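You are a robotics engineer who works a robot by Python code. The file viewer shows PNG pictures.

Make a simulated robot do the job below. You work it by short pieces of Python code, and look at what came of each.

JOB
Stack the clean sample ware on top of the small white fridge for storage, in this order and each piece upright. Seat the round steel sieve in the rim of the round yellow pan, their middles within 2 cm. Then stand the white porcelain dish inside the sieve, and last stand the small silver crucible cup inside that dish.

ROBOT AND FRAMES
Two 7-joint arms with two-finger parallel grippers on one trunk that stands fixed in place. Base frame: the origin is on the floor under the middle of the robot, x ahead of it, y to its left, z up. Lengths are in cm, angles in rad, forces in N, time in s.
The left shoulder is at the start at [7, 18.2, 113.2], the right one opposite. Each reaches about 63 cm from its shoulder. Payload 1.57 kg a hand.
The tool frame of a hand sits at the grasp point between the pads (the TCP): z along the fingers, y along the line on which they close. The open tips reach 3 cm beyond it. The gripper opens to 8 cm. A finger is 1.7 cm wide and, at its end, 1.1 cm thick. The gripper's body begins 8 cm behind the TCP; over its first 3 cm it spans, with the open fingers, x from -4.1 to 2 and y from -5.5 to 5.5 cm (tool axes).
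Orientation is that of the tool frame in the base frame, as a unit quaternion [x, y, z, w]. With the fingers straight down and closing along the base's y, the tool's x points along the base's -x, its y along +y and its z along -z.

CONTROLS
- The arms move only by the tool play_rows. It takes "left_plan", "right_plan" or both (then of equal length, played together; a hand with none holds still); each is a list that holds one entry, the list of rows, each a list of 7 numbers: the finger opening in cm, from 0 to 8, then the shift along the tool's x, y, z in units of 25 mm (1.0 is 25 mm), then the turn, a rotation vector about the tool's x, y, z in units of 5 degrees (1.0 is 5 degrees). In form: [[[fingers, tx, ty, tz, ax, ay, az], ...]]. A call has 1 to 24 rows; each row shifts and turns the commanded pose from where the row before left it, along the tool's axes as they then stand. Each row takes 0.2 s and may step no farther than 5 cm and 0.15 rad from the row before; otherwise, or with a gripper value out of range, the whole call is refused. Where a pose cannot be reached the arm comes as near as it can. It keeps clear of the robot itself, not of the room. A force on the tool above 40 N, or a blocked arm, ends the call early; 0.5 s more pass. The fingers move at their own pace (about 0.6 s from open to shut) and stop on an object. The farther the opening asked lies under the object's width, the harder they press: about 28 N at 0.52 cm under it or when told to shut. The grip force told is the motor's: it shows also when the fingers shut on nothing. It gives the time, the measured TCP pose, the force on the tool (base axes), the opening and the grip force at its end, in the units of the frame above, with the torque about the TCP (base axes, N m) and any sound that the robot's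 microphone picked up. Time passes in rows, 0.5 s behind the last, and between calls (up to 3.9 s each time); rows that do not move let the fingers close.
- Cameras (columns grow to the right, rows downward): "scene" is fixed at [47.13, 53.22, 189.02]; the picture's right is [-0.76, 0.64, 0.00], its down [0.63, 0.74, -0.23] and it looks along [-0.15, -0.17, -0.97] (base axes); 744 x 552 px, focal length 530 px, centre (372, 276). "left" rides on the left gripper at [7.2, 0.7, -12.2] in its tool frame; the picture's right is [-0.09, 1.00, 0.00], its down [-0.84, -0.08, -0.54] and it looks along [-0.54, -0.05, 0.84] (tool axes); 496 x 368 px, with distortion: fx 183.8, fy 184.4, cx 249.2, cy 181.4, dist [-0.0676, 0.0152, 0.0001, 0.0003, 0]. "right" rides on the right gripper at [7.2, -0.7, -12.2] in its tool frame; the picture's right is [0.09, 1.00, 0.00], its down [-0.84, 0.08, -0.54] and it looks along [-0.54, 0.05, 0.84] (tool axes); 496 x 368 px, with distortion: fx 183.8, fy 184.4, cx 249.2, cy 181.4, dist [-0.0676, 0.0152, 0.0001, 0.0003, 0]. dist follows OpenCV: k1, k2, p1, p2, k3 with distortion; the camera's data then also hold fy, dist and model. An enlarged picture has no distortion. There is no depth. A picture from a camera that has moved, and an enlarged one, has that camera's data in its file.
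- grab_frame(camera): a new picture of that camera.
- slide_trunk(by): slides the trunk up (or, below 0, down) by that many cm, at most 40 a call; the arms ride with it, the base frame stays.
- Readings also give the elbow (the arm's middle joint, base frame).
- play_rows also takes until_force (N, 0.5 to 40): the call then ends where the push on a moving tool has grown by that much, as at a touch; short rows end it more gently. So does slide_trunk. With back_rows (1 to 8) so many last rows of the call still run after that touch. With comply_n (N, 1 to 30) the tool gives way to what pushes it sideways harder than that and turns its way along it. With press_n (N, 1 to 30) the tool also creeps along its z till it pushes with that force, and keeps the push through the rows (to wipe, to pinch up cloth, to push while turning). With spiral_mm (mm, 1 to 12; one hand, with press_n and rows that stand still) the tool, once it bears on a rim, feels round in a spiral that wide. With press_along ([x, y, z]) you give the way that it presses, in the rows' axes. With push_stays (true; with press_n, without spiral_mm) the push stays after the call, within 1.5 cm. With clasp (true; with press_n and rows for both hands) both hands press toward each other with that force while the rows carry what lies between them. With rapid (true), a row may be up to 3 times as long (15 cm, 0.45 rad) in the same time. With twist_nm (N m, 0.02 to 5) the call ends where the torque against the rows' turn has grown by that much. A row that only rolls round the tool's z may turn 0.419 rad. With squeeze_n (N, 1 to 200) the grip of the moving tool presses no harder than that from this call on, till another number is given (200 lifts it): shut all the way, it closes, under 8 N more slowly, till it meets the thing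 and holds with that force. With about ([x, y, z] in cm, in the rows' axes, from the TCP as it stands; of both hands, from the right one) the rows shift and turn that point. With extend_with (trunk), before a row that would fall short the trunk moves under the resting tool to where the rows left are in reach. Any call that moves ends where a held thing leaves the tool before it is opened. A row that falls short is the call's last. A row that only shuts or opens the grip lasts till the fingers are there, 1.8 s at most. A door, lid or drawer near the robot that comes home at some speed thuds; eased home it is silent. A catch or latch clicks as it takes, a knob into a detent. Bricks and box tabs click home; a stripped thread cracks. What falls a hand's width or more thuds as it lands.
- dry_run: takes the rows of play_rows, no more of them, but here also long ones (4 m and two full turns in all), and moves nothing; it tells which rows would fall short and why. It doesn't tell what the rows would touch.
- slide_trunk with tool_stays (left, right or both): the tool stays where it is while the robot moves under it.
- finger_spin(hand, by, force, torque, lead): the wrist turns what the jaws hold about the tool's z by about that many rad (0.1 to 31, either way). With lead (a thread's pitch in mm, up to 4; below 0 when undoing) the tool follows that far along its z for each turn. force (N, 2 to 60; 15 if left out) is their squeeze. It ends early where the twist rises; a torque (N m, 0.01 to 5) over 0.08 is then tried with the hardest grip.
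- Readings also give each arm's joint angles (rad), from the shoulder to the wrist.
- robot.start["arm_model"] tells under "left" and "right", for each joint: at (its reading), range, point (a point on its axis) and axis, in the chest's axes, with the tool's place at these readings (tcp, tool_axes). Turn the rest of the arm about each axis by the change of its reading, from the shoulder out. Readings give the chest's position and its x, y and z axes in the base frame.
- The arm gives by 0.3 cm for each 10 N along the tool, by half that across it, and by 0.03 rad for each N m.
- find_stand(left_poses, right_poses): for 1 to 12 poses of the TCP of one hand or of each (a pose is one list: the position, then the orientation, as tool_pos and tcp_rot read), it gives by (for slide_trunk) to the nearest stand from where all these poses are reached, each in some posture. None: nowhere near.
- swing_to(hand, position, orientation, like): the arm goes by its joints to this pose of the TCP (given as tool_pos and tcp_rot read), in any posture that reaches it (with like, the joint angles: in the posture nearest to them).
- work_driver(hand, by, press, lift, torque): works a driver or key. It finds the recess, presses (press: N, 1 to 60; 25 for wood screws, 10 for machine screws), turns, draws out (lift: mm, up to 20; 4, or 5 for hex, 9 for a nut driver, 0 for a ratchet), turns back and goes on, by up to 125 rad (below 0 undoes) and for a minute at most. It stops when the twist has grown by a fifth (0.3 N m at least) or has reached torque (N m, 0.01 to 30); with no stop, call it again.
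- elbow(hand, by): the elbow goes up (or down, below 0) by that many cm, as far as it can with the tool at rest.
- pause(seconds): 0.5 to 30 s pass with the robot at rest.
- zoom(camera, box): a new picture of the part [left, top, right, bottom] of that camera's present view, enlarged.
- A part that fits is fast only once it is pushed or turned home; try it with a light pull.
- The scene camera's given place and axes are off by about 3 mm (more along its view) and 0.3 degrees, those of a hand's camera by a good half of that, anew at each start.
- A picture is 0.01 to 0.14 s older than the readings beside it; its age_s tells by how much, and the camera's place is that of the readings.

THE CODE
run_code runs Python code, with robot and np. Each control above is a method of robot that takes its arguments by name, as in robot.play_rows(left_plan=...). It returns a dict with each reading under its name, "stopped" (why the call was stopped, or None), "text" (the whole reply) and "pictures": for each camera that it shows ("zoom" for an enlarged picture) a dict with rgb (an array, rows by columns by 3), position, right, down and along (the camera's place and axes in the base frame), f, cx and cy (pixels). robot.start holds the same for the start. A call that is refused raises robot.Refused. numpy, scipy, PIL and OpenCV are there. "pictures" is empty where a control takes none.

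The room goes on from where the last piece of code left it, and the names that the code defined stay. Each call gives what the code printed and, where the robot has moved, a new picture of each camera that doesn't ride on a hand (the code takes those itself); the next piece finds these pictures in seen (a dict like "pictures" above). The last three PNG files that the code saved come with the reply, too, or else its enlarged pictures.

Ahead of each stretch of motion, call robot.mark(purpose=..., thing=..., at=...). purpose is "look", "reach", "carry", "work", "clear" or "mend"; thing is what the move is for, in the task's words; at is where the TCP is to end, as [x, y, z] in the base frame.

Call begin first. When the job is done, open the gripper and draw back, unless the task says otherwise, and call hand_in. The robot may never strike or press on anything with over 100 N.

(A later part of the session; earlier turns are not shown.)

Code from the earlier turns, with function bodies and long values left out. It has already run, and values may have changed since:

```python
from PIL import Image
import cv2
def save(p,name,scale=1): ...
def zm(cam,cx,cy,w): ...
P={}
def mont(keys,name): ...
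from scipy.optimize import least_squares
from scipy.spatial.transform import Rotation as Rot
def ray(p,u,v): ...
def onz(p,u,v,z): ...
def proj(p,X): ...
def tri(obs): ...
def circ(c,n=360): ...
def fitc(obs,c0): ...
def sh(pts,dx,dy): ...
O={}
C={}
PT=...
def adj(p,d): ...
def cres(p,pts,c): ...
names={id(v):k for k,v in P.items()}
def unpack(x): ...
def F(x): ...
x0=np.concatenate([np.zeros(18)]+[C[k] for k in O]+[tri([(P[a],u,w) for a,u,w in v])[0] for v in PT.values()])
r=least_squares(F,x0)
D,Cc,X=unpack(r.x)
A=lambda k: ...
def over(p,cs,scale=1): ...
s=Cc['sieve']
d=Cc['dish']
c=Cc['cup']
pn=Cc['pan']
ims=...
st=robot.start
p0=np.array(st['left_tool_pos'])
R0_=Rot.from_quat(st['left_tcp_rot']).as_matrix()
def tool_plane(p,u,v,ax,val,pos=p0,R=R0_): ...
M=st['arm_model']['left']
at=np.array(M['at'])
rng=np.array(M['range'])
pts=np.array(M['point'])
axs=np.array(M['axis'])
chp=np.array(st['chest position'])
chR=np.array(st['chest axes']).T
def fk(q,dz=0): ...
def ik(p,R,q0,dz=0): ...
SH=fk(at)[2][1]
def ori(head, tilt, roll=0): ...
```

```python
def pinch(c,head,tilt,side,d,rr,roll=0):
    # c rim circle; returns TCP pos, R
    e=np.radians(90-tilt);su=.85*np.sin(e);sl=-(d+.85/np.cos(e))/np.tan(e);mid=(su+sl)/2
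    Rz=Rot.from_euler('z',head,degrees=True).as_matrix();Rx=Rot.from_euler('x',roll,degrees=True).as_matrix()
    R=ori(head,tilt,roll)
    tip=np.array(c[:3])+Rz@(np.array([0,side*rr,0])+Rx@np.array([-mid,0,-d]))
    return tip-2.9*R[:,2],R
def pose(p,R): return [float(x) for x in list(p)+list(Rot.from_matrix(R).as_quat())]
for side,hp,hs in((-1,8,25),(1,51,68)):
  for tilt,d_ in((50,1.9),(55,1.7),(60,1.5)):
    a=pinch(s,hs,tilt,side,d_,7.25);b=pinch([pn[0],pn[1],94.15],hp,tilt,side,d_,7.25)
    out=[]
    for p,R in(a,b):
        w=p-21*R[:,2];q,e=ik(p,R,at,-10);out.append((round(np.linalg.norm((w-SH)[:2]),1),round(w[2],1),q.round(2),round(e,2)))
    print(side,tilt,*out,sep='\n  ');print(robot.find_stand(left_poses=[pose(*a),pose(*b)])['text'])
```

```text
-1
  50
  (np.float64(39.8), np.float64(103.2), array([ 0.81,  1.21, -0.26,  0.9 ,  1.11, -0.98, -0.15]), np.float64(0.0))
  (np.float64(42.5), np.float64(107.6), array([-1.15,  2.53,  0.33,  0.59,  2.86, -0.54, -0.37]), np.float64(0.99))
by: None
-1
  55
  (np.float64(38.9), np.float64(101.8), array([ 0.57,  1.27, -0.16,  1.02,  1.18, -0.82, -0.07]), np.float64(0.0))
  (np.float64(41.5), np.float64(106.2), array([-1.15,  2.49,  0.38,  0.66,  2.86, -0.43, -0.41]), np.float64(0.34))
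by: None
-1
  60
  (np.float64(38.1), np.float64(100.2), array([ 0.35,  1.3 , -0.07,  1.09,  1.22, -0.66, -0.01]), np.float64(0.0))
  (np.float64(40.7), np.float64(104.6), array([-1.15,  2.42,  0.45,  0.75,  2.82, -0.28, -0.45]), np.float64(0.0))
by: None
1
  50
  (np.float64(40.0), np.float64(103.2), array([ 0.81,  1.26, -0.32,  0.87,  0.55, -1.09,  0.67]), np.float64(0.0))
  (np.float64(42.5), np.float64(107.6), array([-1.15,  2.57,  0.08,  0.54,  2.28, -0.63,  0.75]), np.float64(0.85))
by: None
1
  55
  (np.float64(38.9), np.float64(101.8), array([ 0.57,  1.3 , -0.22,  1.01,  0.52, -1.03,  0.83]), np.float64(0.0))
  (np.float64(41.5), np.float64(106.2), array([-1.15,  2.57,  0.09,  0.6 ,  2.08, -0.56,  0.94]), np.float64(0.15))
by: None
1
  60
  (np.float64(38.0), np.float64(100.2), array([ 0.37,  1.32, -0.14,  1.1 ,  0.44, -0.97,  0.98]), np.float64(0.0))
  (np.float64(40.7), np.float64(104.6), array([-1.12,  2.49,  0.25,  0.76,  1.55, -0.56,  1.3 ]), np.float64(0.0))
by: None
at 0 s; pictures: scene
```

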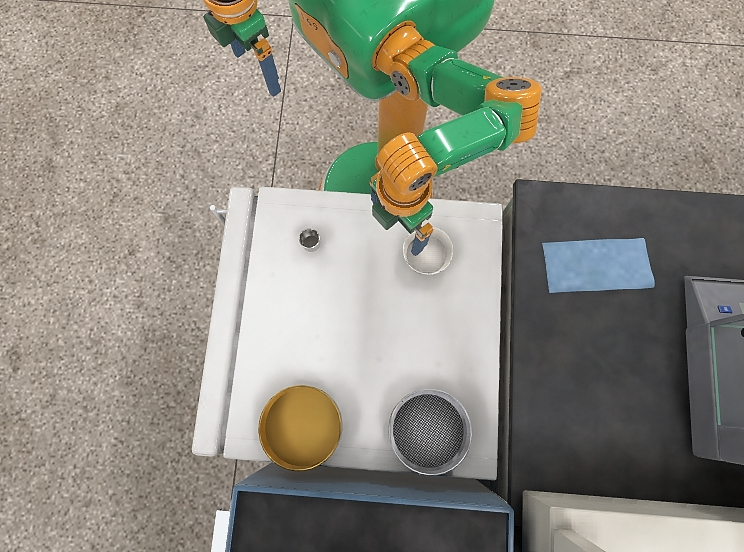

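```python
for side,hp,hs in((-1,8,25),(1,51,68)):
  for tilt,d_ in((50,1.9),(55,1.7),(60,1.5),(65,1.3),(70,1.1),(80,.5)):
    a=pinch(s,hs,tilt,side,d_,7.25);b=pinch([pn[0],pn[1],94.15],hp,tilt,side,d_,7.25)
    out=[]
    for p,R in(a,b):
        w=p-21*R[:,2];out.append((float(round(np.linalg.norm((w-SH)[:2]),1)),float(round(w[2],1)),float(round(np.linalg.norm((p-SH)[:2]),1)),robot.find_stand(left_poses=[pose(p,R)])['text']))
    print(side,tilt,*out)
def row(pa,Ra,pb,Rb,g):
    return [float(g)]+[float(x) for x in Ra.T@(pb-pa)/2.5]+[float(x) for x in np.degrees(Rot.from_matrix(Ra.T@Rb).as_rotvec())/5]
b=pinch([pn[0],pn[1],94.15],8,60,-1,1.5,7.25)
print(robot.dry_run(left_plan=[[row(p0,R0_,b[0]+[0,0,8],b[1],8),row(b[0]+[0,0,8],b[1],*b,8)]]))
```

```text
-1 50 (39.8, 103.2, 54.4, 'by: -10.0') (42.5, 107.6, 57.8, 'by: None')
-1 55 (38.9, 101.8, 54.4, 'by: -10.0') (41.5, 106.2, 57.9, 'by: None')
-1 60 (38.1, 100.2, 54.5, 'by: -10.0') (40.7, 104.6, 57.9, 'by: None')
-1 65 (37.5, 98.6, 54.7, 'by: -10.0') (40.0, 103.0, 58.1, 'by: -10.0')
-1 70 (37.2, 96.8, 54.9, 'by: -20.0') (39.7, 101.2, 58.4, 'by: -10.0')
-1 80 (37.2, 93.4, 55.9, 'by: -20.0') (39.8, 97.8, 59.4, 'by: -20.0')
1 50 (40.0, 103.2, 55.8, 'by: -10.0') (42.5, 107.6, 57.9, 'by: None')
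1 55 (38.9, 101.8, 55.9, 'by: -10.0') (41.5, 106.2, 57.9, 'by: None')
1 60 (38.0, 100.2, 55.9, 'by: -10.0') (40.7, 104.6, 58.0, 'by: None')
1 65 (37.4, 98.6, 56.1, 'by: -10.0') (40.0, 103.0, 58.1, 'by: -10.0')
1 70 (37.0, 96.8, 56.4, 'by: -20.0') (39.7, 101.2, 58.4, 'by: -10.0')
1 80 (37.1, 93.4, 57.4, 'by: -20.0') (39.8, 97.8, 59.4, 'by: -20.0')
{'stopped': None, 'text': 'left hand would fall short: row 1, 2 (row 1: joint 1 at its end (1 is at the shoulder); short by 0.9 cm and 0.017 rad; another posture of the arm reaches the last pose; with extend_with the robot looks for a place from which the rows are in reach)', 'left hand would fall short': 'row 1, 2 (row 1: joint 1 at its end (1 is at the shoulder); short by 0.9 cm and 0.017 rad; another posture of the arm reaches the last pose; with extend_with the robot looks for a place from which the rows are in reach)', 'pictures': {}}
at 0 s; pictures: scene
```

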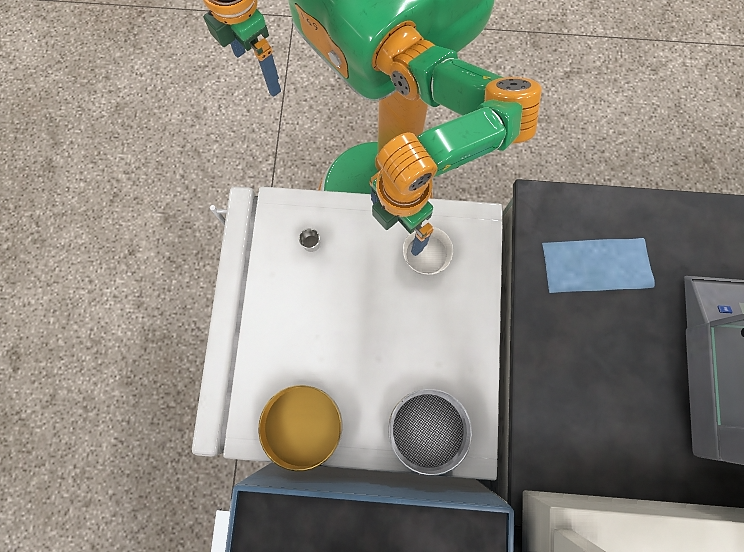

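```python
TILT=57
gS=pinch(s,20,TILT,-1,1.7,7.25);gP=pinch([pn[0],pn[1],94.15],8,TILT,-1,1.7,7.25)
pre=gS[0]+[0,0,12]
for seed in ([.6,1.2,-.3,1,1.3,-.8,0],[.8,1.05,-.7,1,1.6,-.8,0],[.9,.95,-1.0,1,1.9,-.8,0]):
    q,e=ik(pre,gS[1],np.array(seed),0);print(q,e,fk(q)[2][3])
    q1,e=ik(*gS,q,-7);print('  grasp',q1,e,fk(q1,-7)[2][3])
    q2,e=ik(*gP,q1,-7);print('  pan',q2,e,fk(q2,-7)[2][3])
qpre,_=ik(pre,gS[1],np.array([.8,1.1,-.55,1,1.5,-.8,0]),0)
print(qpre,pre)
for t in np.linspace(0,1,11):
    p,R,J=fk(at+(qpre-at)*t);print(round(t,1),p+3*R[:,2],J[3],J[5])
print('table corner',onz(A('s_c4'),1215-744,152,90))
```

```text
[ 0.54   1.361 -0.199  1.008  1.428 -0.785 -0.237] 5.436759912395443e-05 [ 11.456  39.482 109.982]
  grasp [ 0.383  1.292 -0.163  0.967  1.488 -0.64  -0.314] 4.431590438241247e-05 [ 11.435  39.109 101.047]
  pan [ 1.243  0.706 -0.545  0.655  0.926 -0.823 -0.194] 0.0001925645967354362 [ 24.07   31.498 102.35 ]
[ 0.79   1.453 -0.637  1.008  1.609 -0.677 -0.229] 5.0382863418554684e-05 [ 11.039  39.747 111.669]
  grasp [ 0.621  1.412 -0.657  0.967  1.755 -0.5   -0.327] 6.25900926082025e-05 [ 11.251  39.562 103.247]
  pan [ 1.341  0.785 -0.94   0.655  1.195 -0.723 -0.114] 0.00014274200191521515 [ 23.602  32.361 103.602]
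[ 1.002  1.476 -0.909  1.008  1.672 -0.642 -0.233] 2.588436270938763e-05 [ 10.972  39.79  112.229]
  grasp [ 0.832  1.441 -0.95   0.967  1.858 -0.455 -0.35 ] 7.667397787004292e-05 [ 11.311  39.635 103.973]
  pan [ 1.417  0.814 -1.182  0.655  1.357 -0.66  -0.084] 0.00011770881617051573 [ 23.441  32.671 104.442]
[ 0.705  1.437 -0.516  1.008  1.572 -0.698 -0.228] [ 44.272  57.226 101.638]
0.0 [ 26.511  35.668 109.581] [  7.888  36.345 125.481] [ 26.472  35.638 133.581]
0.1 [ 29.368  37.684 108.77 ] [  7.422  37.233 124.092] [ 25.831  38.664 132.488]
0.2 [ 32.037  40.056 108.039] [  7.125  38.009 122.628] [ 25.269  41.439 131.024]
0.3 [ 34.464  42.678 107.285] [  7.008  38.666 121.115] [ 24.839  43.917 129.236]
0.4 [ 36.633  45.425 106.435] [  7.073  39.201 119.58 ] [ 24.583  46.064 127.181]
0.5 [ 38.565  48.167 105.455] [  7.322  39.61  118.048] [ 24.534  47.852 124.924]
0.6 [ 40.305  50.779 104.353] [  7.752  39.89  116.546] [ 24.713  49.267 122.536]
0.7 [ 41.915  53.154 103.174] [  8.357  40.04  115.1  ] [ 25.128  50.301 120.088]
0.8 [ 43.463  55.204 101.993] [  9.125  40.059 113.734] [ 25.777  50.959 117.652]
0.9 [ 45.017  56.864 100.903] [ 10.043  39.949 112.472] [ 26.648  51.252 115.294]
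1.0 [ 46.636  58.086 100.004] [ 11.096  39.711 111.333] [ 27.72   51.202 113.074]
table corner [-3.458 39.233 90.   ]
at 0 s; pictures: none, as the robot has not moved
```

```python
gS=pinch(s,22,TILT,-1,1.7,7.25);pre=gS[0]+[0,0,12]
qpre,e=ik(pre,gS[1],np.array([.4,1.1,.3,1,1.1,-1.0,-.1]),0);print(qpre,e,fk(qpre)[2][3])
print(min((fk(at+(qpre-at)*t)[0]+3*fk(at+(qpre-at)*t)[1][:,2])[2] for t in np.linspace(0,1,21)))
def upd(r):
    global last,pos,Rm,q
    last=r;pos=np.array(r['left_tool_pos']);Rm=Rot.from_quat(r['left_tcp_rot']).as_matrix();q=np.array(r['left_joint angles'])
    print('\n'.join(l for l in r['text'].split('\n') if not l.startswith('right_')))
robot.mark(purpose='reach',thing='round steel sieve',at=[float(x) for x in gS[0]])
ps=pose(pre,gS[1])
upd(robot.swing_to(hand='left',position=ps[:3],orientation=ps[3:],like=[float(x) for x in qpre]))
if last['stopped'] is None and np.linalg.norm(pos-pre)<1:
    upd(robot.slide_trunk(by=-7))
L1=robot.grab_frame(camera='left')['pictures']['left'];save(L1,'l1.png',2)
```

```text
[ 0.546  1.148  0.177  1.028  1.046 -0.985 -0.254] 4.9304496806703836e-05 [ 13.352  38.298 106.936]
100.00436415442273
t: 2.7
left_tool_pos: [44.49, 57.29, 101.67]
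left_tcp_rot: [-0.167, 0.864, 0.09, 0.466]
left_force: [0.3, -0.1, -0.3]
left_ft_torque: [0.01, -0.01, 0.03]
left_width: 7.99
left_grasp_force: 0.1
left_joint angles: [0.52, 1.152, 0.202, 1.058, 1.042, -1.0, -0.237]
left_elbow: [12.99, 38.48, 107.04]
trunk travel left (down, up): [-76.9, 17.1]
chest position: [0.11, 0.34, 113.29]
chest axes: [[1.0, 0.0, -0.002], [0.0, 1.0, -0.0026], [0.002, 0.0026, 1.0]]
t: 4.1
left_tool_pos: [44.43, 57.21, 94.67]
left_tcp_rot: [-0.167, 0.864, 0.089, 0.467]
left_force: [0.1, -0.8, 0.5]
left_ft_torque: [-0.02, -0.02, 0.0]
left_width: 7.99
left_grasp_force: 0.1
left_joint angles: [0.517, 1.15, 0.208, 1.059, 1.04, -1.0, -0.241]
left_elbow: [13.3, 38.22, 99.89]
trunk travel left (down, up): [-69.9, 24.1]
chest position: [0.16, 0.36, 106.24]
chest axes: [[1.0, 0.0, -0.0019], [0.0, 1.0, -0.0027], [0.0019, 0.0027, 1.0]]
at 4 s; pictures: scene, l1.png
```

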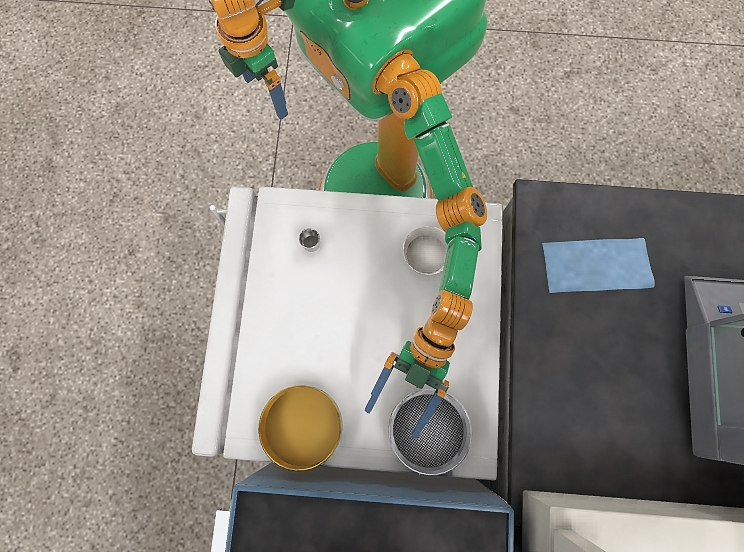

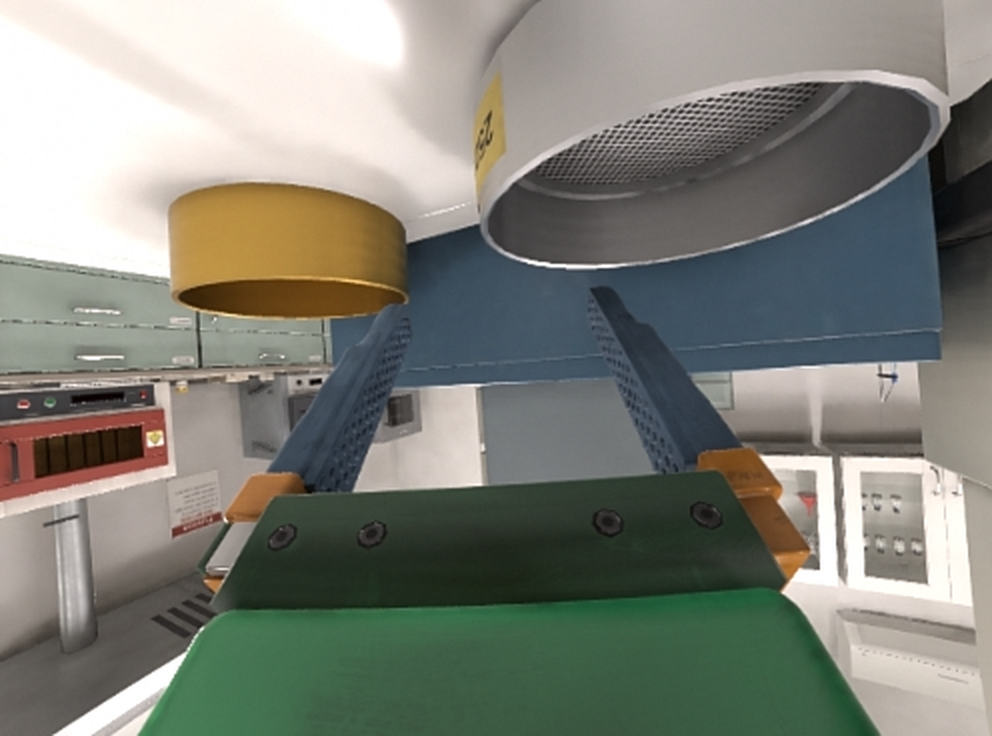

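```python
def adj2(p,d):
    # correction in the camera's own axes
    B=np.stack([p['right'],p['down'],p['along']],1)
    return adj(p,np.r_[B@d[:3],B@d[3:]])
def tocam(p,d):
    B=np.stack([p['right'],p['down'],p['along']],1);return np.r_[B.T@d[:3],B.T@d[3:]]
DC={c:tocam(P[c+'_pan'],D[c]) for c in 'slr'}
A=lambda k:adj2(P[k],DC[k[0]])
P['l1_pan']=zm('left',145,125,140);P['l1_sieve']=zm('left',360,95,255);P['s1_h']=zm('scene',410,415,150);P['l1']=L1
pose1=(pos.copy(),Rm.copy())
def fingers(pos,R,w):
    out=[]
    for sg in(-1,1):
        for x in(-.85,.85):
            out+=[[x,sg*w/2,z] for z in np.linspace(-6,3,19)]
        out+=[[x,sg*w/2,3] for x in np.linspace(-.85,.85,5)]
    return np.array(out)@R.T+pos
save(np.hstack([over(A('l1_pan'),[pn,[pn[0],pn[1],84.6,7.5]],1.6),over(A('l1_sieve'),[s,[s[0],s[1],85.4,7.5],fingers(pos,Rm,8)],1.6)]),'a.png')
save(over(A('s1_h'),[s,fingers(pos,Rm,8)],1.6),'b.png')
```

```text
at 4 s; pictures: a.png, b.png
```

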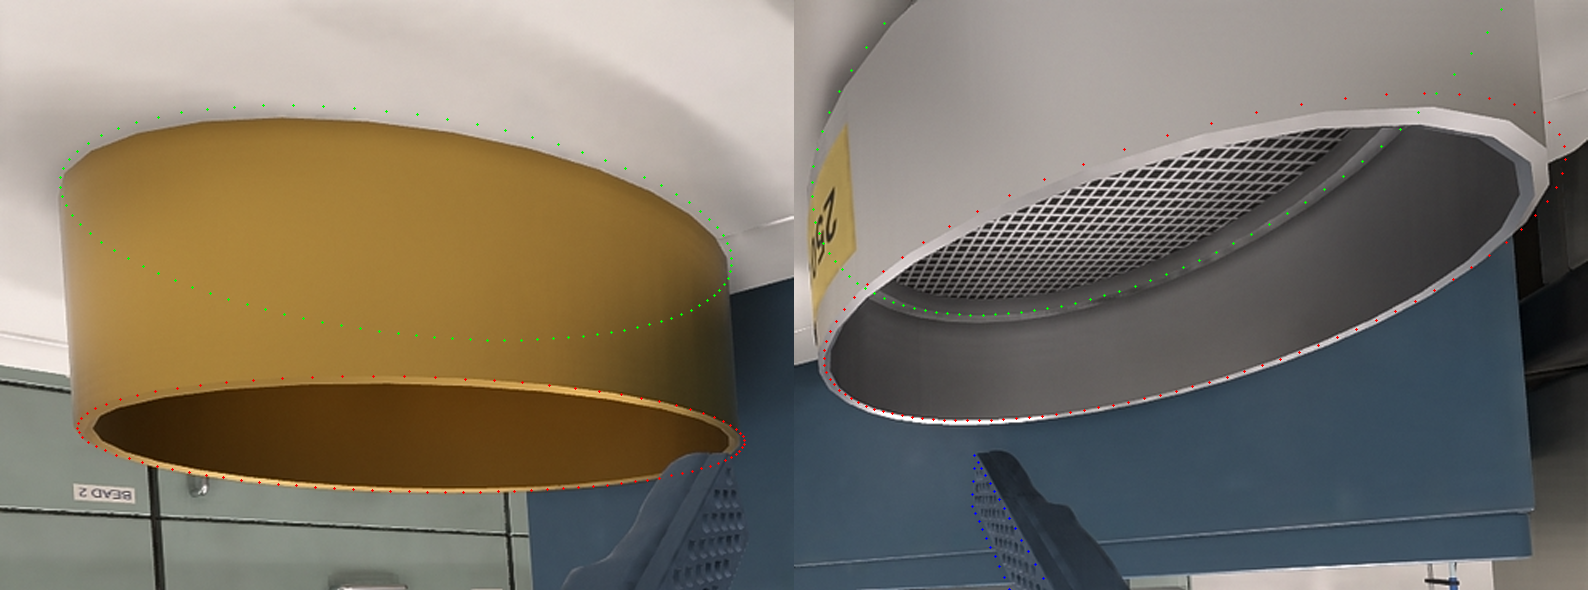

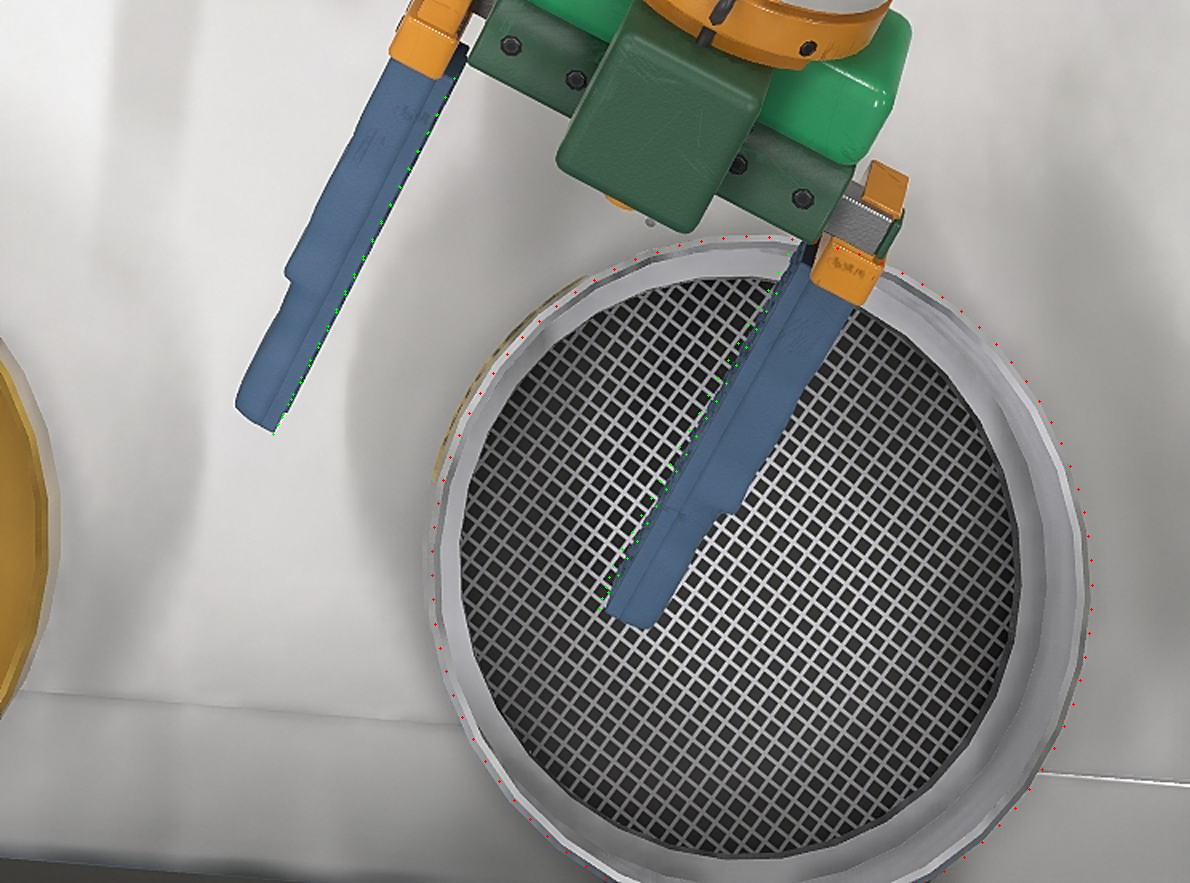

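```python
def sc(pts,k,dx=0,dy=0): return [((u-dx)/k,(v-dy)/k) for u,v in pts]
O['pan'].append((P['l1_pan'],sc([(76,425),(200,386),(380,376),(600,391),(741,440),(450,493),(250,482),(600,488)],1.6)))
O['sieve'].append((P['l1_sieve'],sc([(818,358),(900,262),(1050,186),(1250,127),(1430,106),(1549,180),(1400,306),(1200,388),(980,426),(870,406)],1.6,794)))
names={id(v):k for k,v in P.items()}
FT=[('s1_h',274/1.6,432/1.6,pose1[0]+pose1[1]@[-.85,-4,2.95]),('s1_h',603/1.6,609/1.6,pose1[0]+pose1[1]@[-.85,4,2.95]),
 ('l_f',527/1.5,72/1.5,p0+R0_@[.85,-4,2.95]),('l_f',542/1.5,135/1.5,p0+R0_@[-.85,-4,2.95]),
 ('l_f2',(930-744)/1.5,62/1.5,p0+R0_@[.85,4,2.95]),('l_f2',(926-744)/1.5,130/1.5,p0+R0_@[-.85,4,2.95])]
def F(x):
    D,Cc,X=unpack(x);r=[]
    for c in 'slr':
        s=1 if c=='s' else .6
        r+=list(D[c][:3]/(np.array([.3,.3,.5])*s))+list(D[c][3:]/(.005*s))
    for k in O:
        for p,pts in O[k]: r+=list(cres(adj2(p,D[names[id(p)][0]]),pts,Cc[k])/.07)
    for k in PT:
        for a,u,v in PT[k]:
            o,d=ray(adj2(P[a],D[a[0]]),u,v);r+=list(np.cross(X[k]-o,d)/.1)
    for a,u,v,Xf in FT:
        o,d=ray(adj2(P[a],D[a[0]]),u,v);r+=list(np.cross(Xf-o,d)/.1)
    return np.array(r)
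x0=np.concatenate([DC[c] for c in 'slr']+[Cc[k] for k in O]+[X[k] for k in PT])
r=least_squares(F,x0);DC,Cc,X=unpack(r.x)
print(DC,Cc,X,r.fun.round(1),sep='\n')
s=Cc['sieve'];d=Cc['dish'];c=Cc['cup'];pn=Cc['pan']
for z in(84.6,84.7,84.8,84.9,85):print(z,cres(A('l1_pan'),sc([(290,118),(500,141),(140,131)],1.6),np.array([pn[0],pn[1],z,7.5])))
print('pan inner',cres(A('s_pan'),[(145,290),(372,47),(597,270),(372,518)],pn))
print('sieve inner',cres(A('s_sieve'),sh([(894,270),(1115,46),(1348,290),(1120,521)],744,0),s))
print('skirt',cres(A('r_sieve'),sc([(250,133),(320,98),(170,195)],1.5),np.array([s[0],s[1],84.8,7])))
```

```text
{'s': array([ 0.04 , -0.099, -0.112,  0.005,  0.003,  0.009]), 'l': array([-0.199,  0.07 ,  0.002,  0.002,  0.002,  0.   ]), 'r': array([ 0.144,  0.112,  0.07 , -0.003,  0.   ,  0.   ])}
{'pan': array([59.825, 48.241, 89.956,  7.463]), 'sieve': array([42.391, 64.118, 89.947,  7.484]), 'dish': array([19.565, 38.402, 88.2  ,  5.01 ]), 'cup': array([35.832, 21.189, 88.51 ,  2.081])}
{'seam1': array([38.751,  6.826, 84.748]), 'handle': array([46.537, -0.01 , 81.498]), 'seam2': array([36.068, 76.449, 84.838]), 'blue': array([42.005, 80.656, 96.971])}
[ 0.1 -0.3 -0.2  1.   0.6  1.8 -1.1  0.4  0.   0.8  0.8  0.   0.8  0.6  0.2 -1.1  0.1  0.2 -0.1  0.7 -0.9 -0.8  0.8  0.2  2.2 -0.2 -1.4  0.7  0.8
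 -1.1 -1.   1.   0.7 -2.4 -1.8  1.2  0.3  0.3  0.7  0.6 -0.4 -0.  -0.1  0.8 -0.8  0.1 -0.6 -0.2 -1.2 -0.2  0.3  0.2  0.4  0.3  1.1 -0.2  0.2 -1.2
  0.6  1.2 -0.9  2.7  0.3  0.2  0.6  1.3 -0.1 -0.5 -0.7 -0.3 -0.5 -1.1  1.   2.1 -2.1 -0.2 -0.8  0.2  1.8  2.5 -0.7  0.5 -0.6 -0.1  0.1  0.1  0.5
  0.1 -1.4 -0.6 -2.  -0.1 -0.1  0.2 -0.5 -0.2  0.4 -0.1  0.4 -0.5  0.1  0.3  0.5 -0.1  0.  -0.4 -0.1 -0.1 -0.1  0.1 -0.   0.   0.  -0.   0.1  0.2
 -0.2 -0.  -0.3  0.  -0.1 -0.1 -0.   0.1  0.1  0.1  0.5  0.7  0.2 -0.4 -0.3 -0.8 -0.8 -0.4 -0.  -0.  -0.1 -0.  -0.2 -0.7  0.1 -0.3  0.7 -0.4  1.
 -0.6  0.3  0.9  0.4  0.5]
84.6 [-0.294 -0.291 -0.225]
84.7 [-0.204 -0.201 -0.143]
84.8 [-0.115 -0.112 -0.063]
84.9 [-0.027 -0.022  0.017]
85 [0.062 0.067 0.097]
pan inner [-0.313 -0.265 -0.38  -0.378]
sieve inner [-0.336 -0.309 -0.352 -0.306]
skirt [-0.021  0.02  -0.017]
at 4 s; pictures: none, as the robot has not moved
```

```python
from scipy.spatial.transform import Slerp
def line(pa,Ra,pb,Rb,n,ga,gb=None,ease=True):
    gb=ga if gb is None else gb
    sl=Slerp([0,1],Rot.from_matrix([Ra,Rb]));out=[]
    for i in range(1,n+1):
        t=i/n;u=(.5*t+.5*(3*t*t-2*t**3)) if ease else t
        out.append((pa+(pb-pa)*u,sl(min(u,1)).as_matrix(),ga+(gb-ga)*t))
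    return out
def rows_of(path,pa,Ra):
    out=[]
    for p,R,g in path: out.append(row(pa,Ra,p,R,g));pa,Ra=p,R
    return out
def play(path,start=None,**kw):
    global cmd
    pa,Ra=cmd if start is None else start
    r=robot.play_rows(left_plan=[rows_of(path,pa,Ra)],**kw);upd(r)
    cmd=(path[-1][0].copy(),path[-1][1].copy()) if r['stopped'] is None else (pos.copy(),Rm.copy())
    print('err',pos-path[-1][0],Rot.from_matrix(Rm@path[-1][1].T).as_rotvec());return r
cmd=(pos.copy(),Rm.copy())
gS=pinch(s,22,TILT,-1,1.7,7.18)
robot.mark(purpose='reach',thing='round steel sieve',at=[float(x) for x in gS[0]])
r=play(line(*cmd,*gS,6,6,2.5),until_force=6)
P['s2_h']=zm('scene',410,415,150);P['l2']=robot.grab_frame(camera='left')['pictures']['left']
save(over(A('s2_h'),[s,fingers(pos,Rm,2.5)],1.3),'b.png');save(P['l2'],'a.png',2)
```

```text
t: 6.6
left_tool_pos: [44.49, 57.32, 89.8]
left_tcp_rot: [-0.169, 0.861, 0.093, 0.47]
left_force: [-0.1, -1.1, 0.5]
left_ft_torque: [0.0, 0.02, 0.03]
left_width: 2.49
left_grasp_force: 0.0
left_joint angles: [0.379, 1.061, 0.269, 1.031, 1.038, -0.855, -0.297]
left_elbow: [12.38, 37.57, 97.64]
left joints allow a turn about the tool's z of: [2.793, -4.887]
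trunk travel left (down, up): [-69.9, 24.1]
chest position: [0.18, 0.35, 106.25]
chest axes: [[1.0, 0.0, -0.0021], [0.0, 1.0, -0.0026], [0.0021, 0.0026, 1.0]]
err [-0.058  0.074 -0.026] [ 0.003 -0.004  0.004]
at 7 s; pictures: scene, b.png, a.png
```

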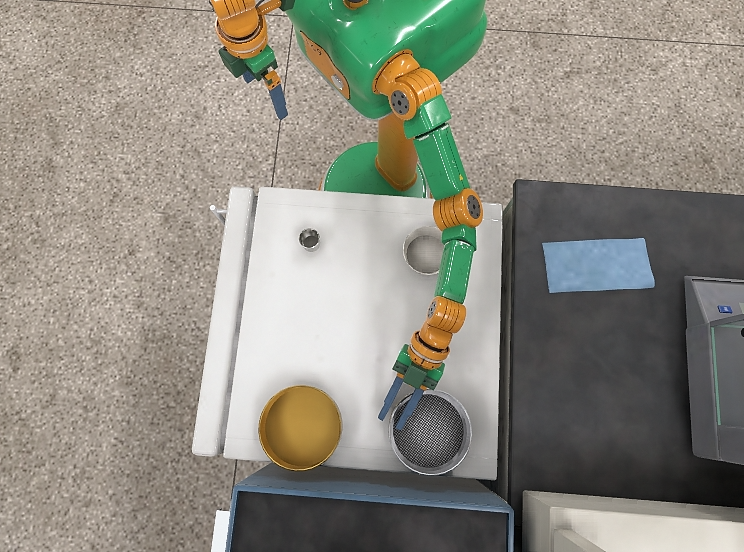

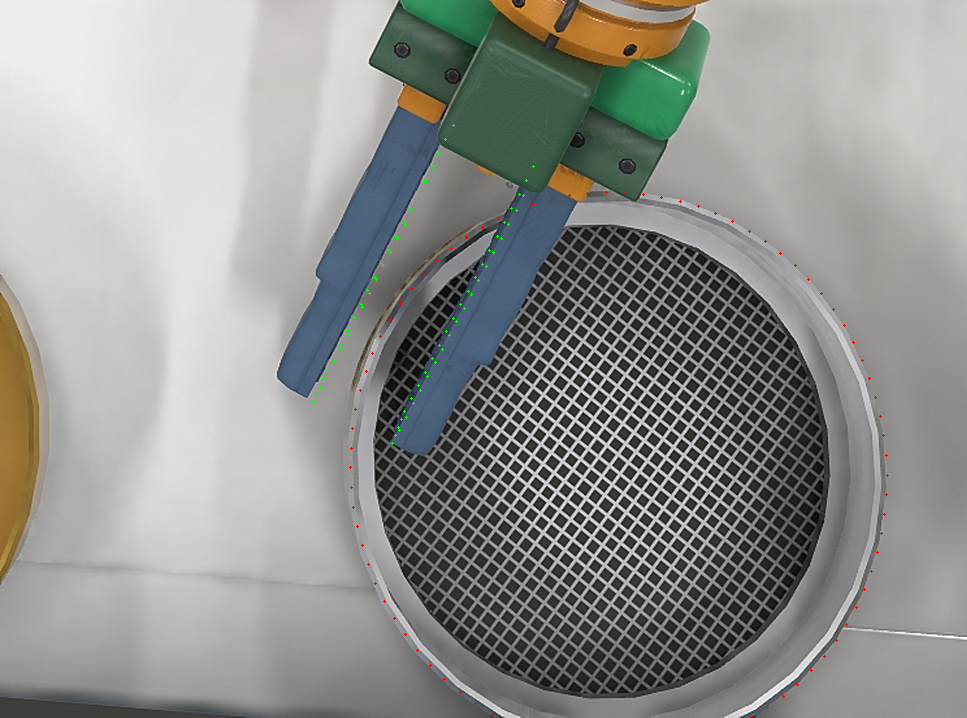

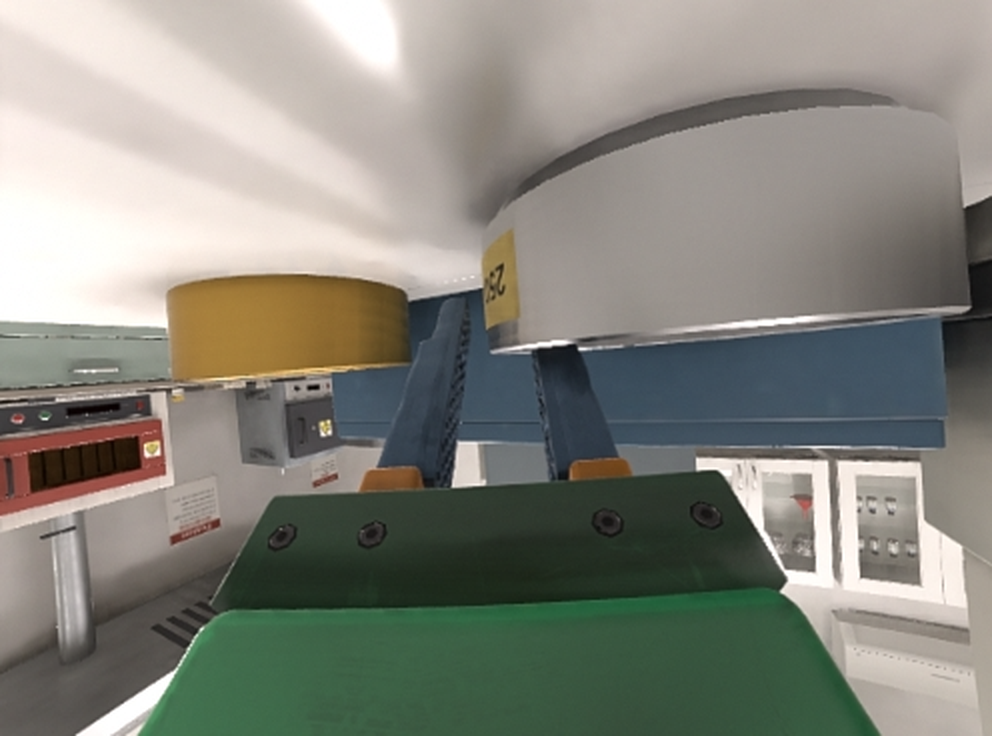

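```python
P['l2_s']=zm('left',362,115,260);P['l2_p']=zm('left',145,165,140)
r=play([(*cmd,0)])
P['s3_h']=zm('scene',410,415,150)
if 0.02<r['left_width']<1.2 and np.linalg.norm(r['left_force'])<12:
    robot.mark(purpose='carry',thing='round steel sieve',at=[float(x) for x in gP[0]])
    r=play(line(*cmd,cmd[0]+[0,-.6,7],cmd[1],7,0))
P['s4_h']=zm('scene',410,425,170);P['l4']=robot.grab_frame(camera='left')['pictures']['left']
save(np.hstack([over(A('s3_h'),[s]),over(A('s4_h'),[s+[0,-.6,7,0]])]),'b.png');save(over(A('l4'),[s+[0,-.6,7,0],pn],2),'a.png')
```

```text
t: 7.1
left_tool_pos: [44.49, 57.32, 89.84]
left_tcp_rot: [-0.17, 0.861, 0.094, 0.469]
left_force: [-0.1, -0.7, -0.2]
left_mean force: [0.18, -0.27, 0.27]
left_ft_torque: [-0.02, 0.04, 0.05]
left_width: 0.66
left_grasp_force: 28.6
left_joint angles: [0.384, 1.061, 0.265, 1.028, 1.037, -0.859, -0.295]
left_elbow: [12.5, 37.53, 97.81]
left joints allow a turn about the tool's z of: [2.793, -4.887]
trunk travel left (down, up): [-69.9, 24.1]
chest position: [0.17, 0.33, 106.25]
chest axes: [[1.0, 0.0, -0.0019], [0.0, 1.0, -0.0024], [0.0019, 0.0024, 1.0]]
err [-0.058  0.074  0.014] [ 0.003 -0.002  0.007]
t: 8.9
left_tool_pos: [44.57, 56.58, 96.92]
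left_tcp_rot: [-0.171, 0.861, 0.092, 0.47]
left_force: [-0.5, 0.4, -2.0]
left_ft_torque: [-0.15, -0.05, 0.0]
left_width: 0.62
left_grasp_force: 28.2
left_joint angles: [0.541, 1.176, 0.197, 1.127, 1.016, -1.052, -0.164]
left_elbow: [12.96, 38.51, 100.85]
left joints allow a turn about the tool's z of: [2.967, -4.538]
trunk travel left (down, up): [-69.9, 24.1]
chest position: [0.37, 0.39, 106.26]
chest axes: [[1.0, 0.0, -0.0024], [0.0, 1.0, -0.0032], [0.0024, 0.0032, 1.0]]
err [ 0.022 -0.066  0.094] [-0.001 -0.005  0.007]
at 9 s; pictures: scene, b.png, a.png
```

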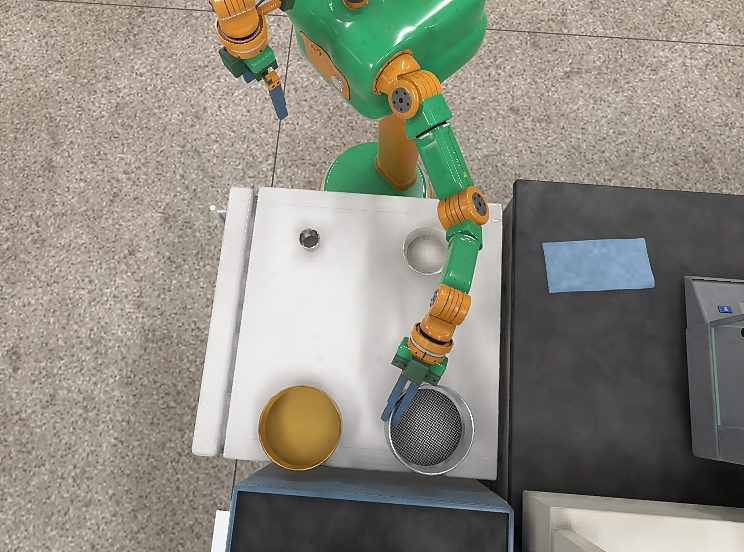

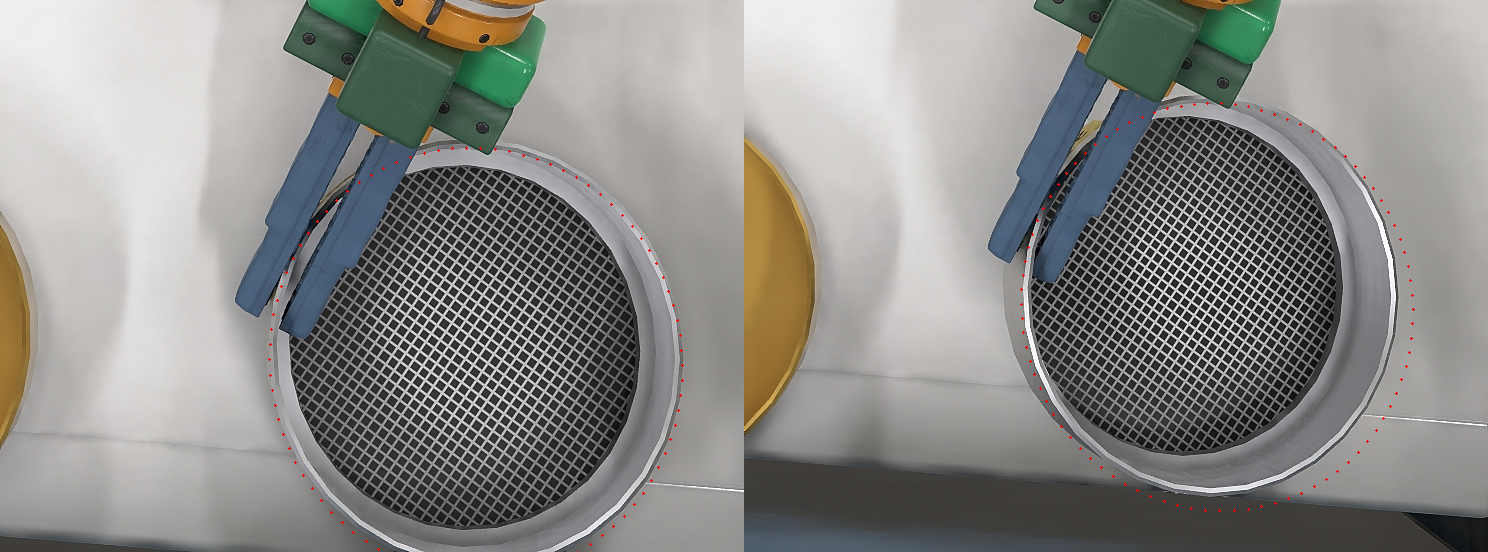

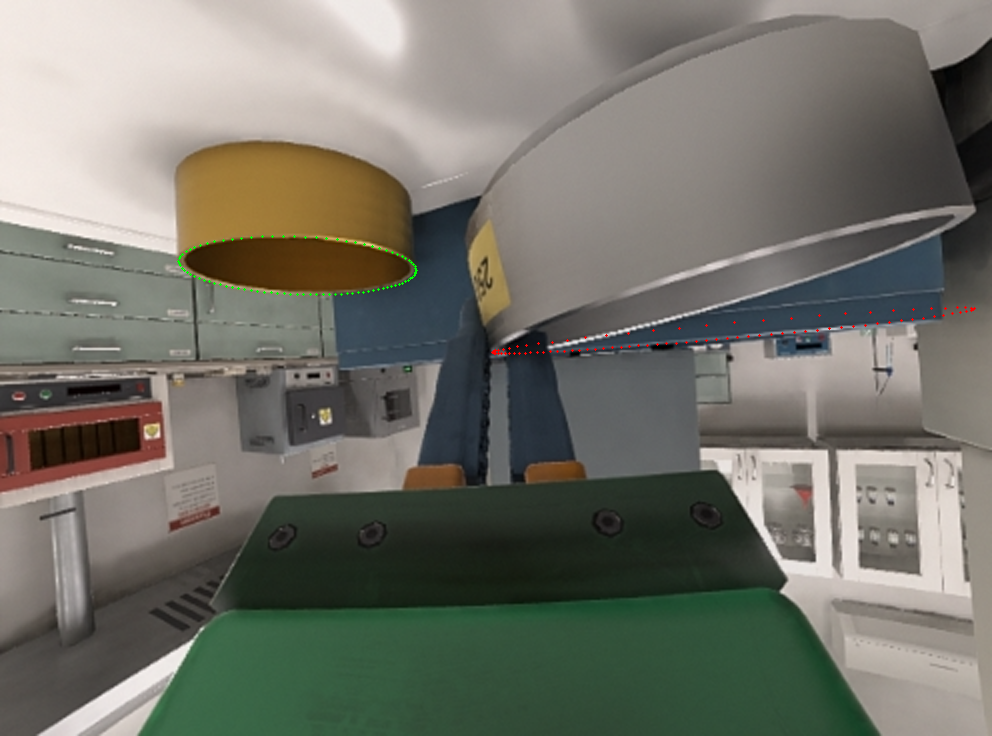

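```python
P['s5_h']=zm('scene',425,428,135);P['l5']=robot.grab_frame(camera='left')['pictures']['left'];P['l5_s']=zm('left',360,100,268)
Rr=robot.grab_frame(camera='right')['pictures']['right'];P['r5']=Rr
u,v=proj(Rr,[42.4,63,93])[0];print(u,v)
P['r5_s']=zm('right',min(u,450),v,90)
save(P['s5_h'],'a.png',1.5);save(np.hstack([P['l5_s']['rgb'],P['r5_s']['rgb']]),'b.png',1.6)
save(np.hstack([P['l5']['rgb'],cv2.absdiff(P['l5']['rgb'],P['l4']['rgb'])*3]),'c.png',1.5)
```

```text
496.82905205856935 209.244922712099
at 9 s; pictures: a.png, b.png, c.png
```

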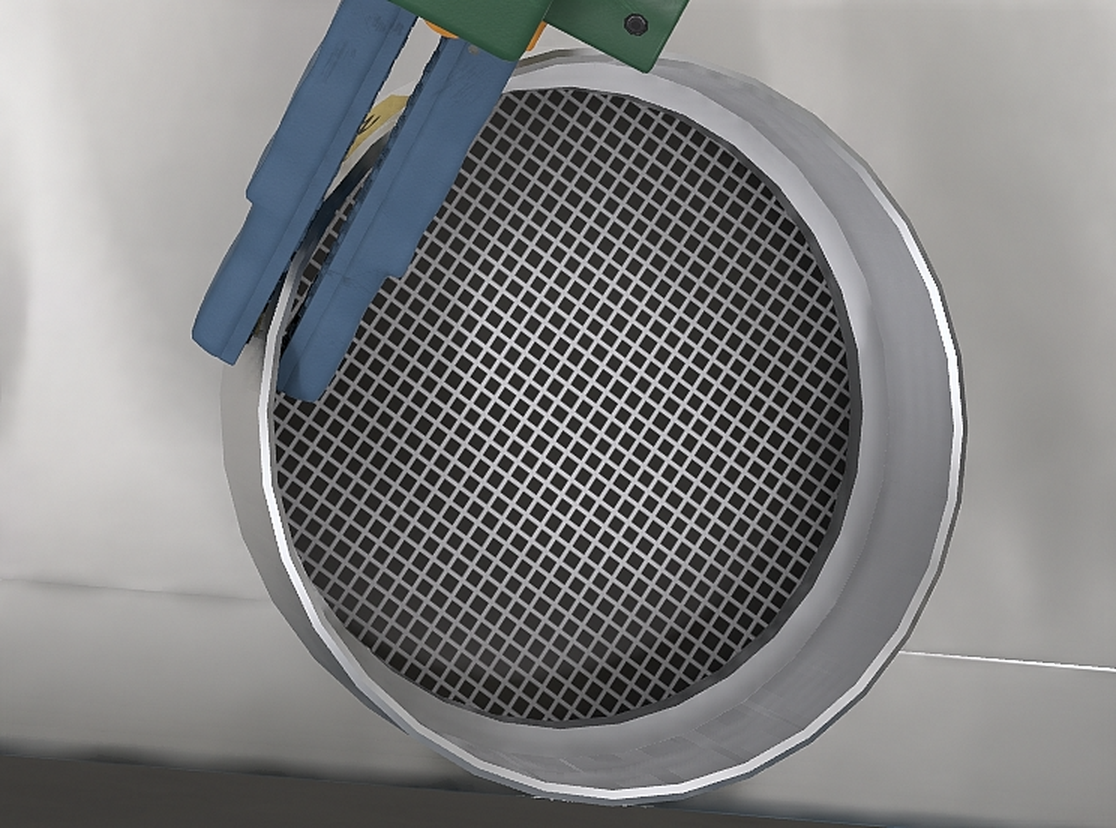

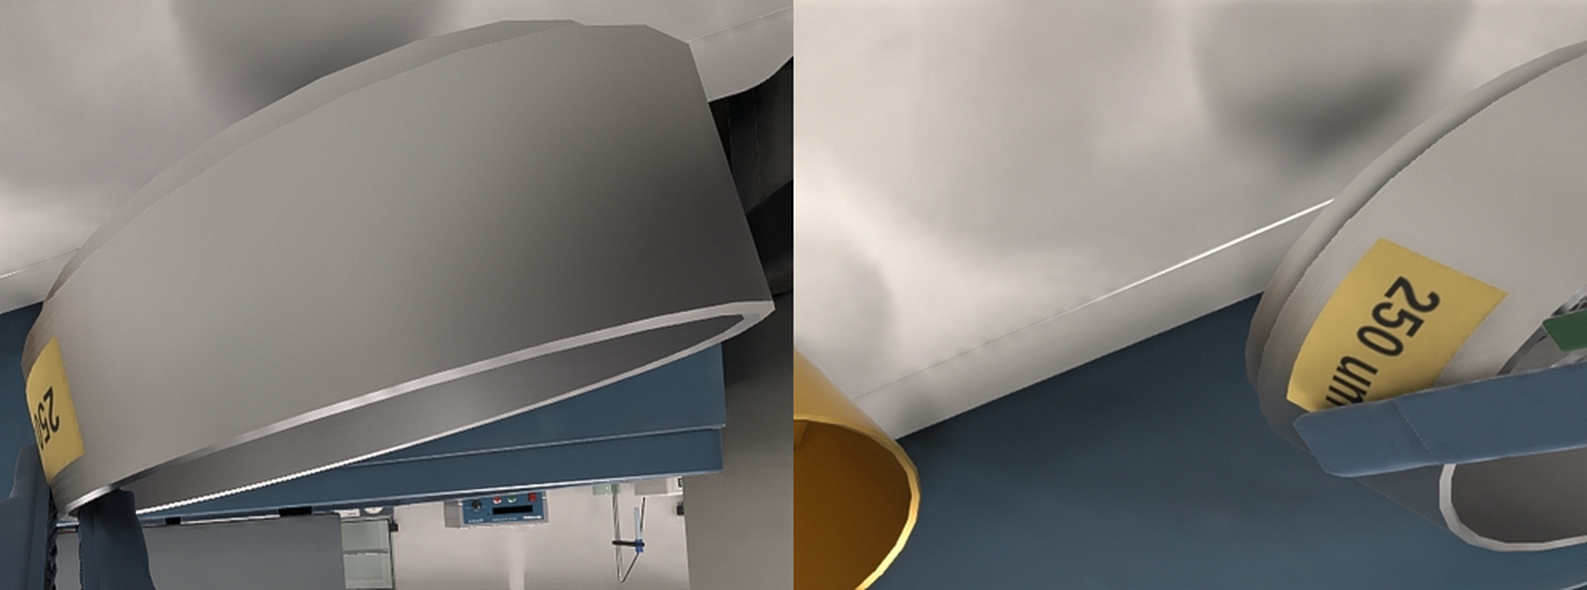

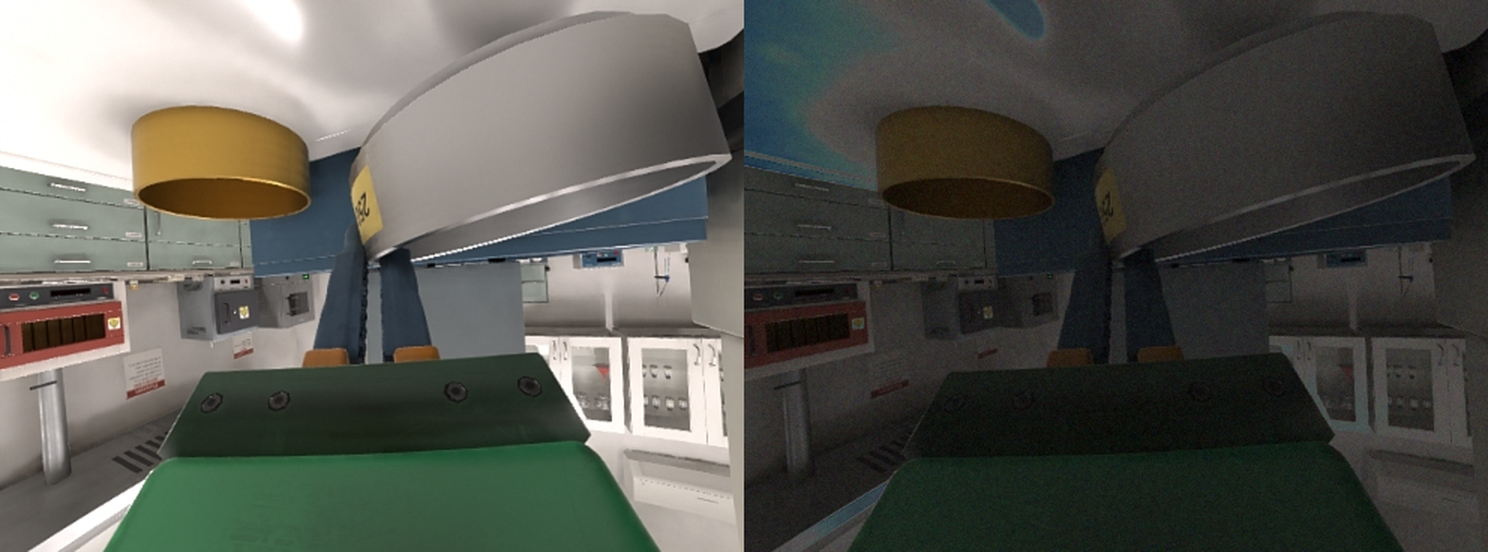

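```python
def ring(x,h,r,n=720):
    t=np.linspace(0,2*np.pi,n);R=Rot.from_rotvec([x[3],x[4],0]).as_matrix()
    return np.stack([r*np.cos(t),r*np.sin(t),np.full(n,h)],1)@R.T+x[:3]
def rres(p,pts,Cw):
    out=[]
    for u,v in pts:
        o,dd=ray(p,u,v);Q=Cw-o;Q=Q-np.outer(Q@dd,dd);i=np.linalg.norm(Q[:-1],axis=1).argmin()
        t=Q[i+1]-Q[i];t/=np.linalg.norm(t);out.append(np.cross(t,Q[i])@dd)
    return np.array(out)
def fitpose(obs,x0):
    f=lambda x:np.concatenate([rres(A(k),pts,ring(x,h,r)) for k,h,r,pts in obs])
    r=least_squares(f,x0,diff_step=1e-4);return r.x,r.fun
obs=[('s5_h',0,7.46,sc([(966,430),(958,345),(905,648),(620,803),(460,768),(257,410),(290,578),(830,138),(575,56),(780,763)],1.5)),
('l5_s',0,7.46,sc([(774,306),(735,299),(600,327),(400,383),(250,430),(200,504),(400,449),(600,387),(700,350)],1.6)),
('r5_s',0,7.46,sc([(1439,497),(1480,541),(1560,550)],1.6,794))]
xs,res=fitpose(obs,np.array([42.4,63.2,95.3,-.2,-.06]));print(xs,res)
for h in(-4.1,-4.2,-4.3,-4.4):print(h,rres(A('l5_s'),sc([(645,25),(689,44),(430,62),(250,140)],1.6),ring(xs,h,7.47)))
for rr in(6.9,7,7.1):print(rr,rres(A('l5_s'),sc([(503,20),(570,20),(320,80),(225,128)],1.6),ring(xs,-5,rr)))
save(over(A('l5_s'),[ring(xs,0,7.48,90),ring(xs,-4.25,7.48,90),ring(xs,-5,7,90)],2),'a.png')
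save(over(A('l2_s'),[s,s-[0,0,4.25,0],s-[0,0,5,.48]],2),'b.png')
```

```text
[42.19  63.326 95.677 -0.12  -0.107] [ 0.005 -0.031 -0.028  0.053 -0.041 -0.102 -0.046  0.069  0.058  0.011 -0.082 -0.072 -0.005  0.052  0.062 -0.169  0.031  0.008 -0.013 -0.122  0.127
  0.065]
-4.1 [-0.124 -0.131 -0.064 -0.082]
-4.2 [-0.071 -0.11   0.015  0.001]
-4.3 [-0.021 -0.095  0.095  0.083]
-4.4 [ 0.026 -0.086  0.174  0.166]
6.9 [-0.032 -0.034  0.026  0.001]
7 [0.04  0.049 0.086 0.06 ]
7.1 [0.112 0.132 0.146 0.119]
at 9 s; pictures: a.png, b.png
```

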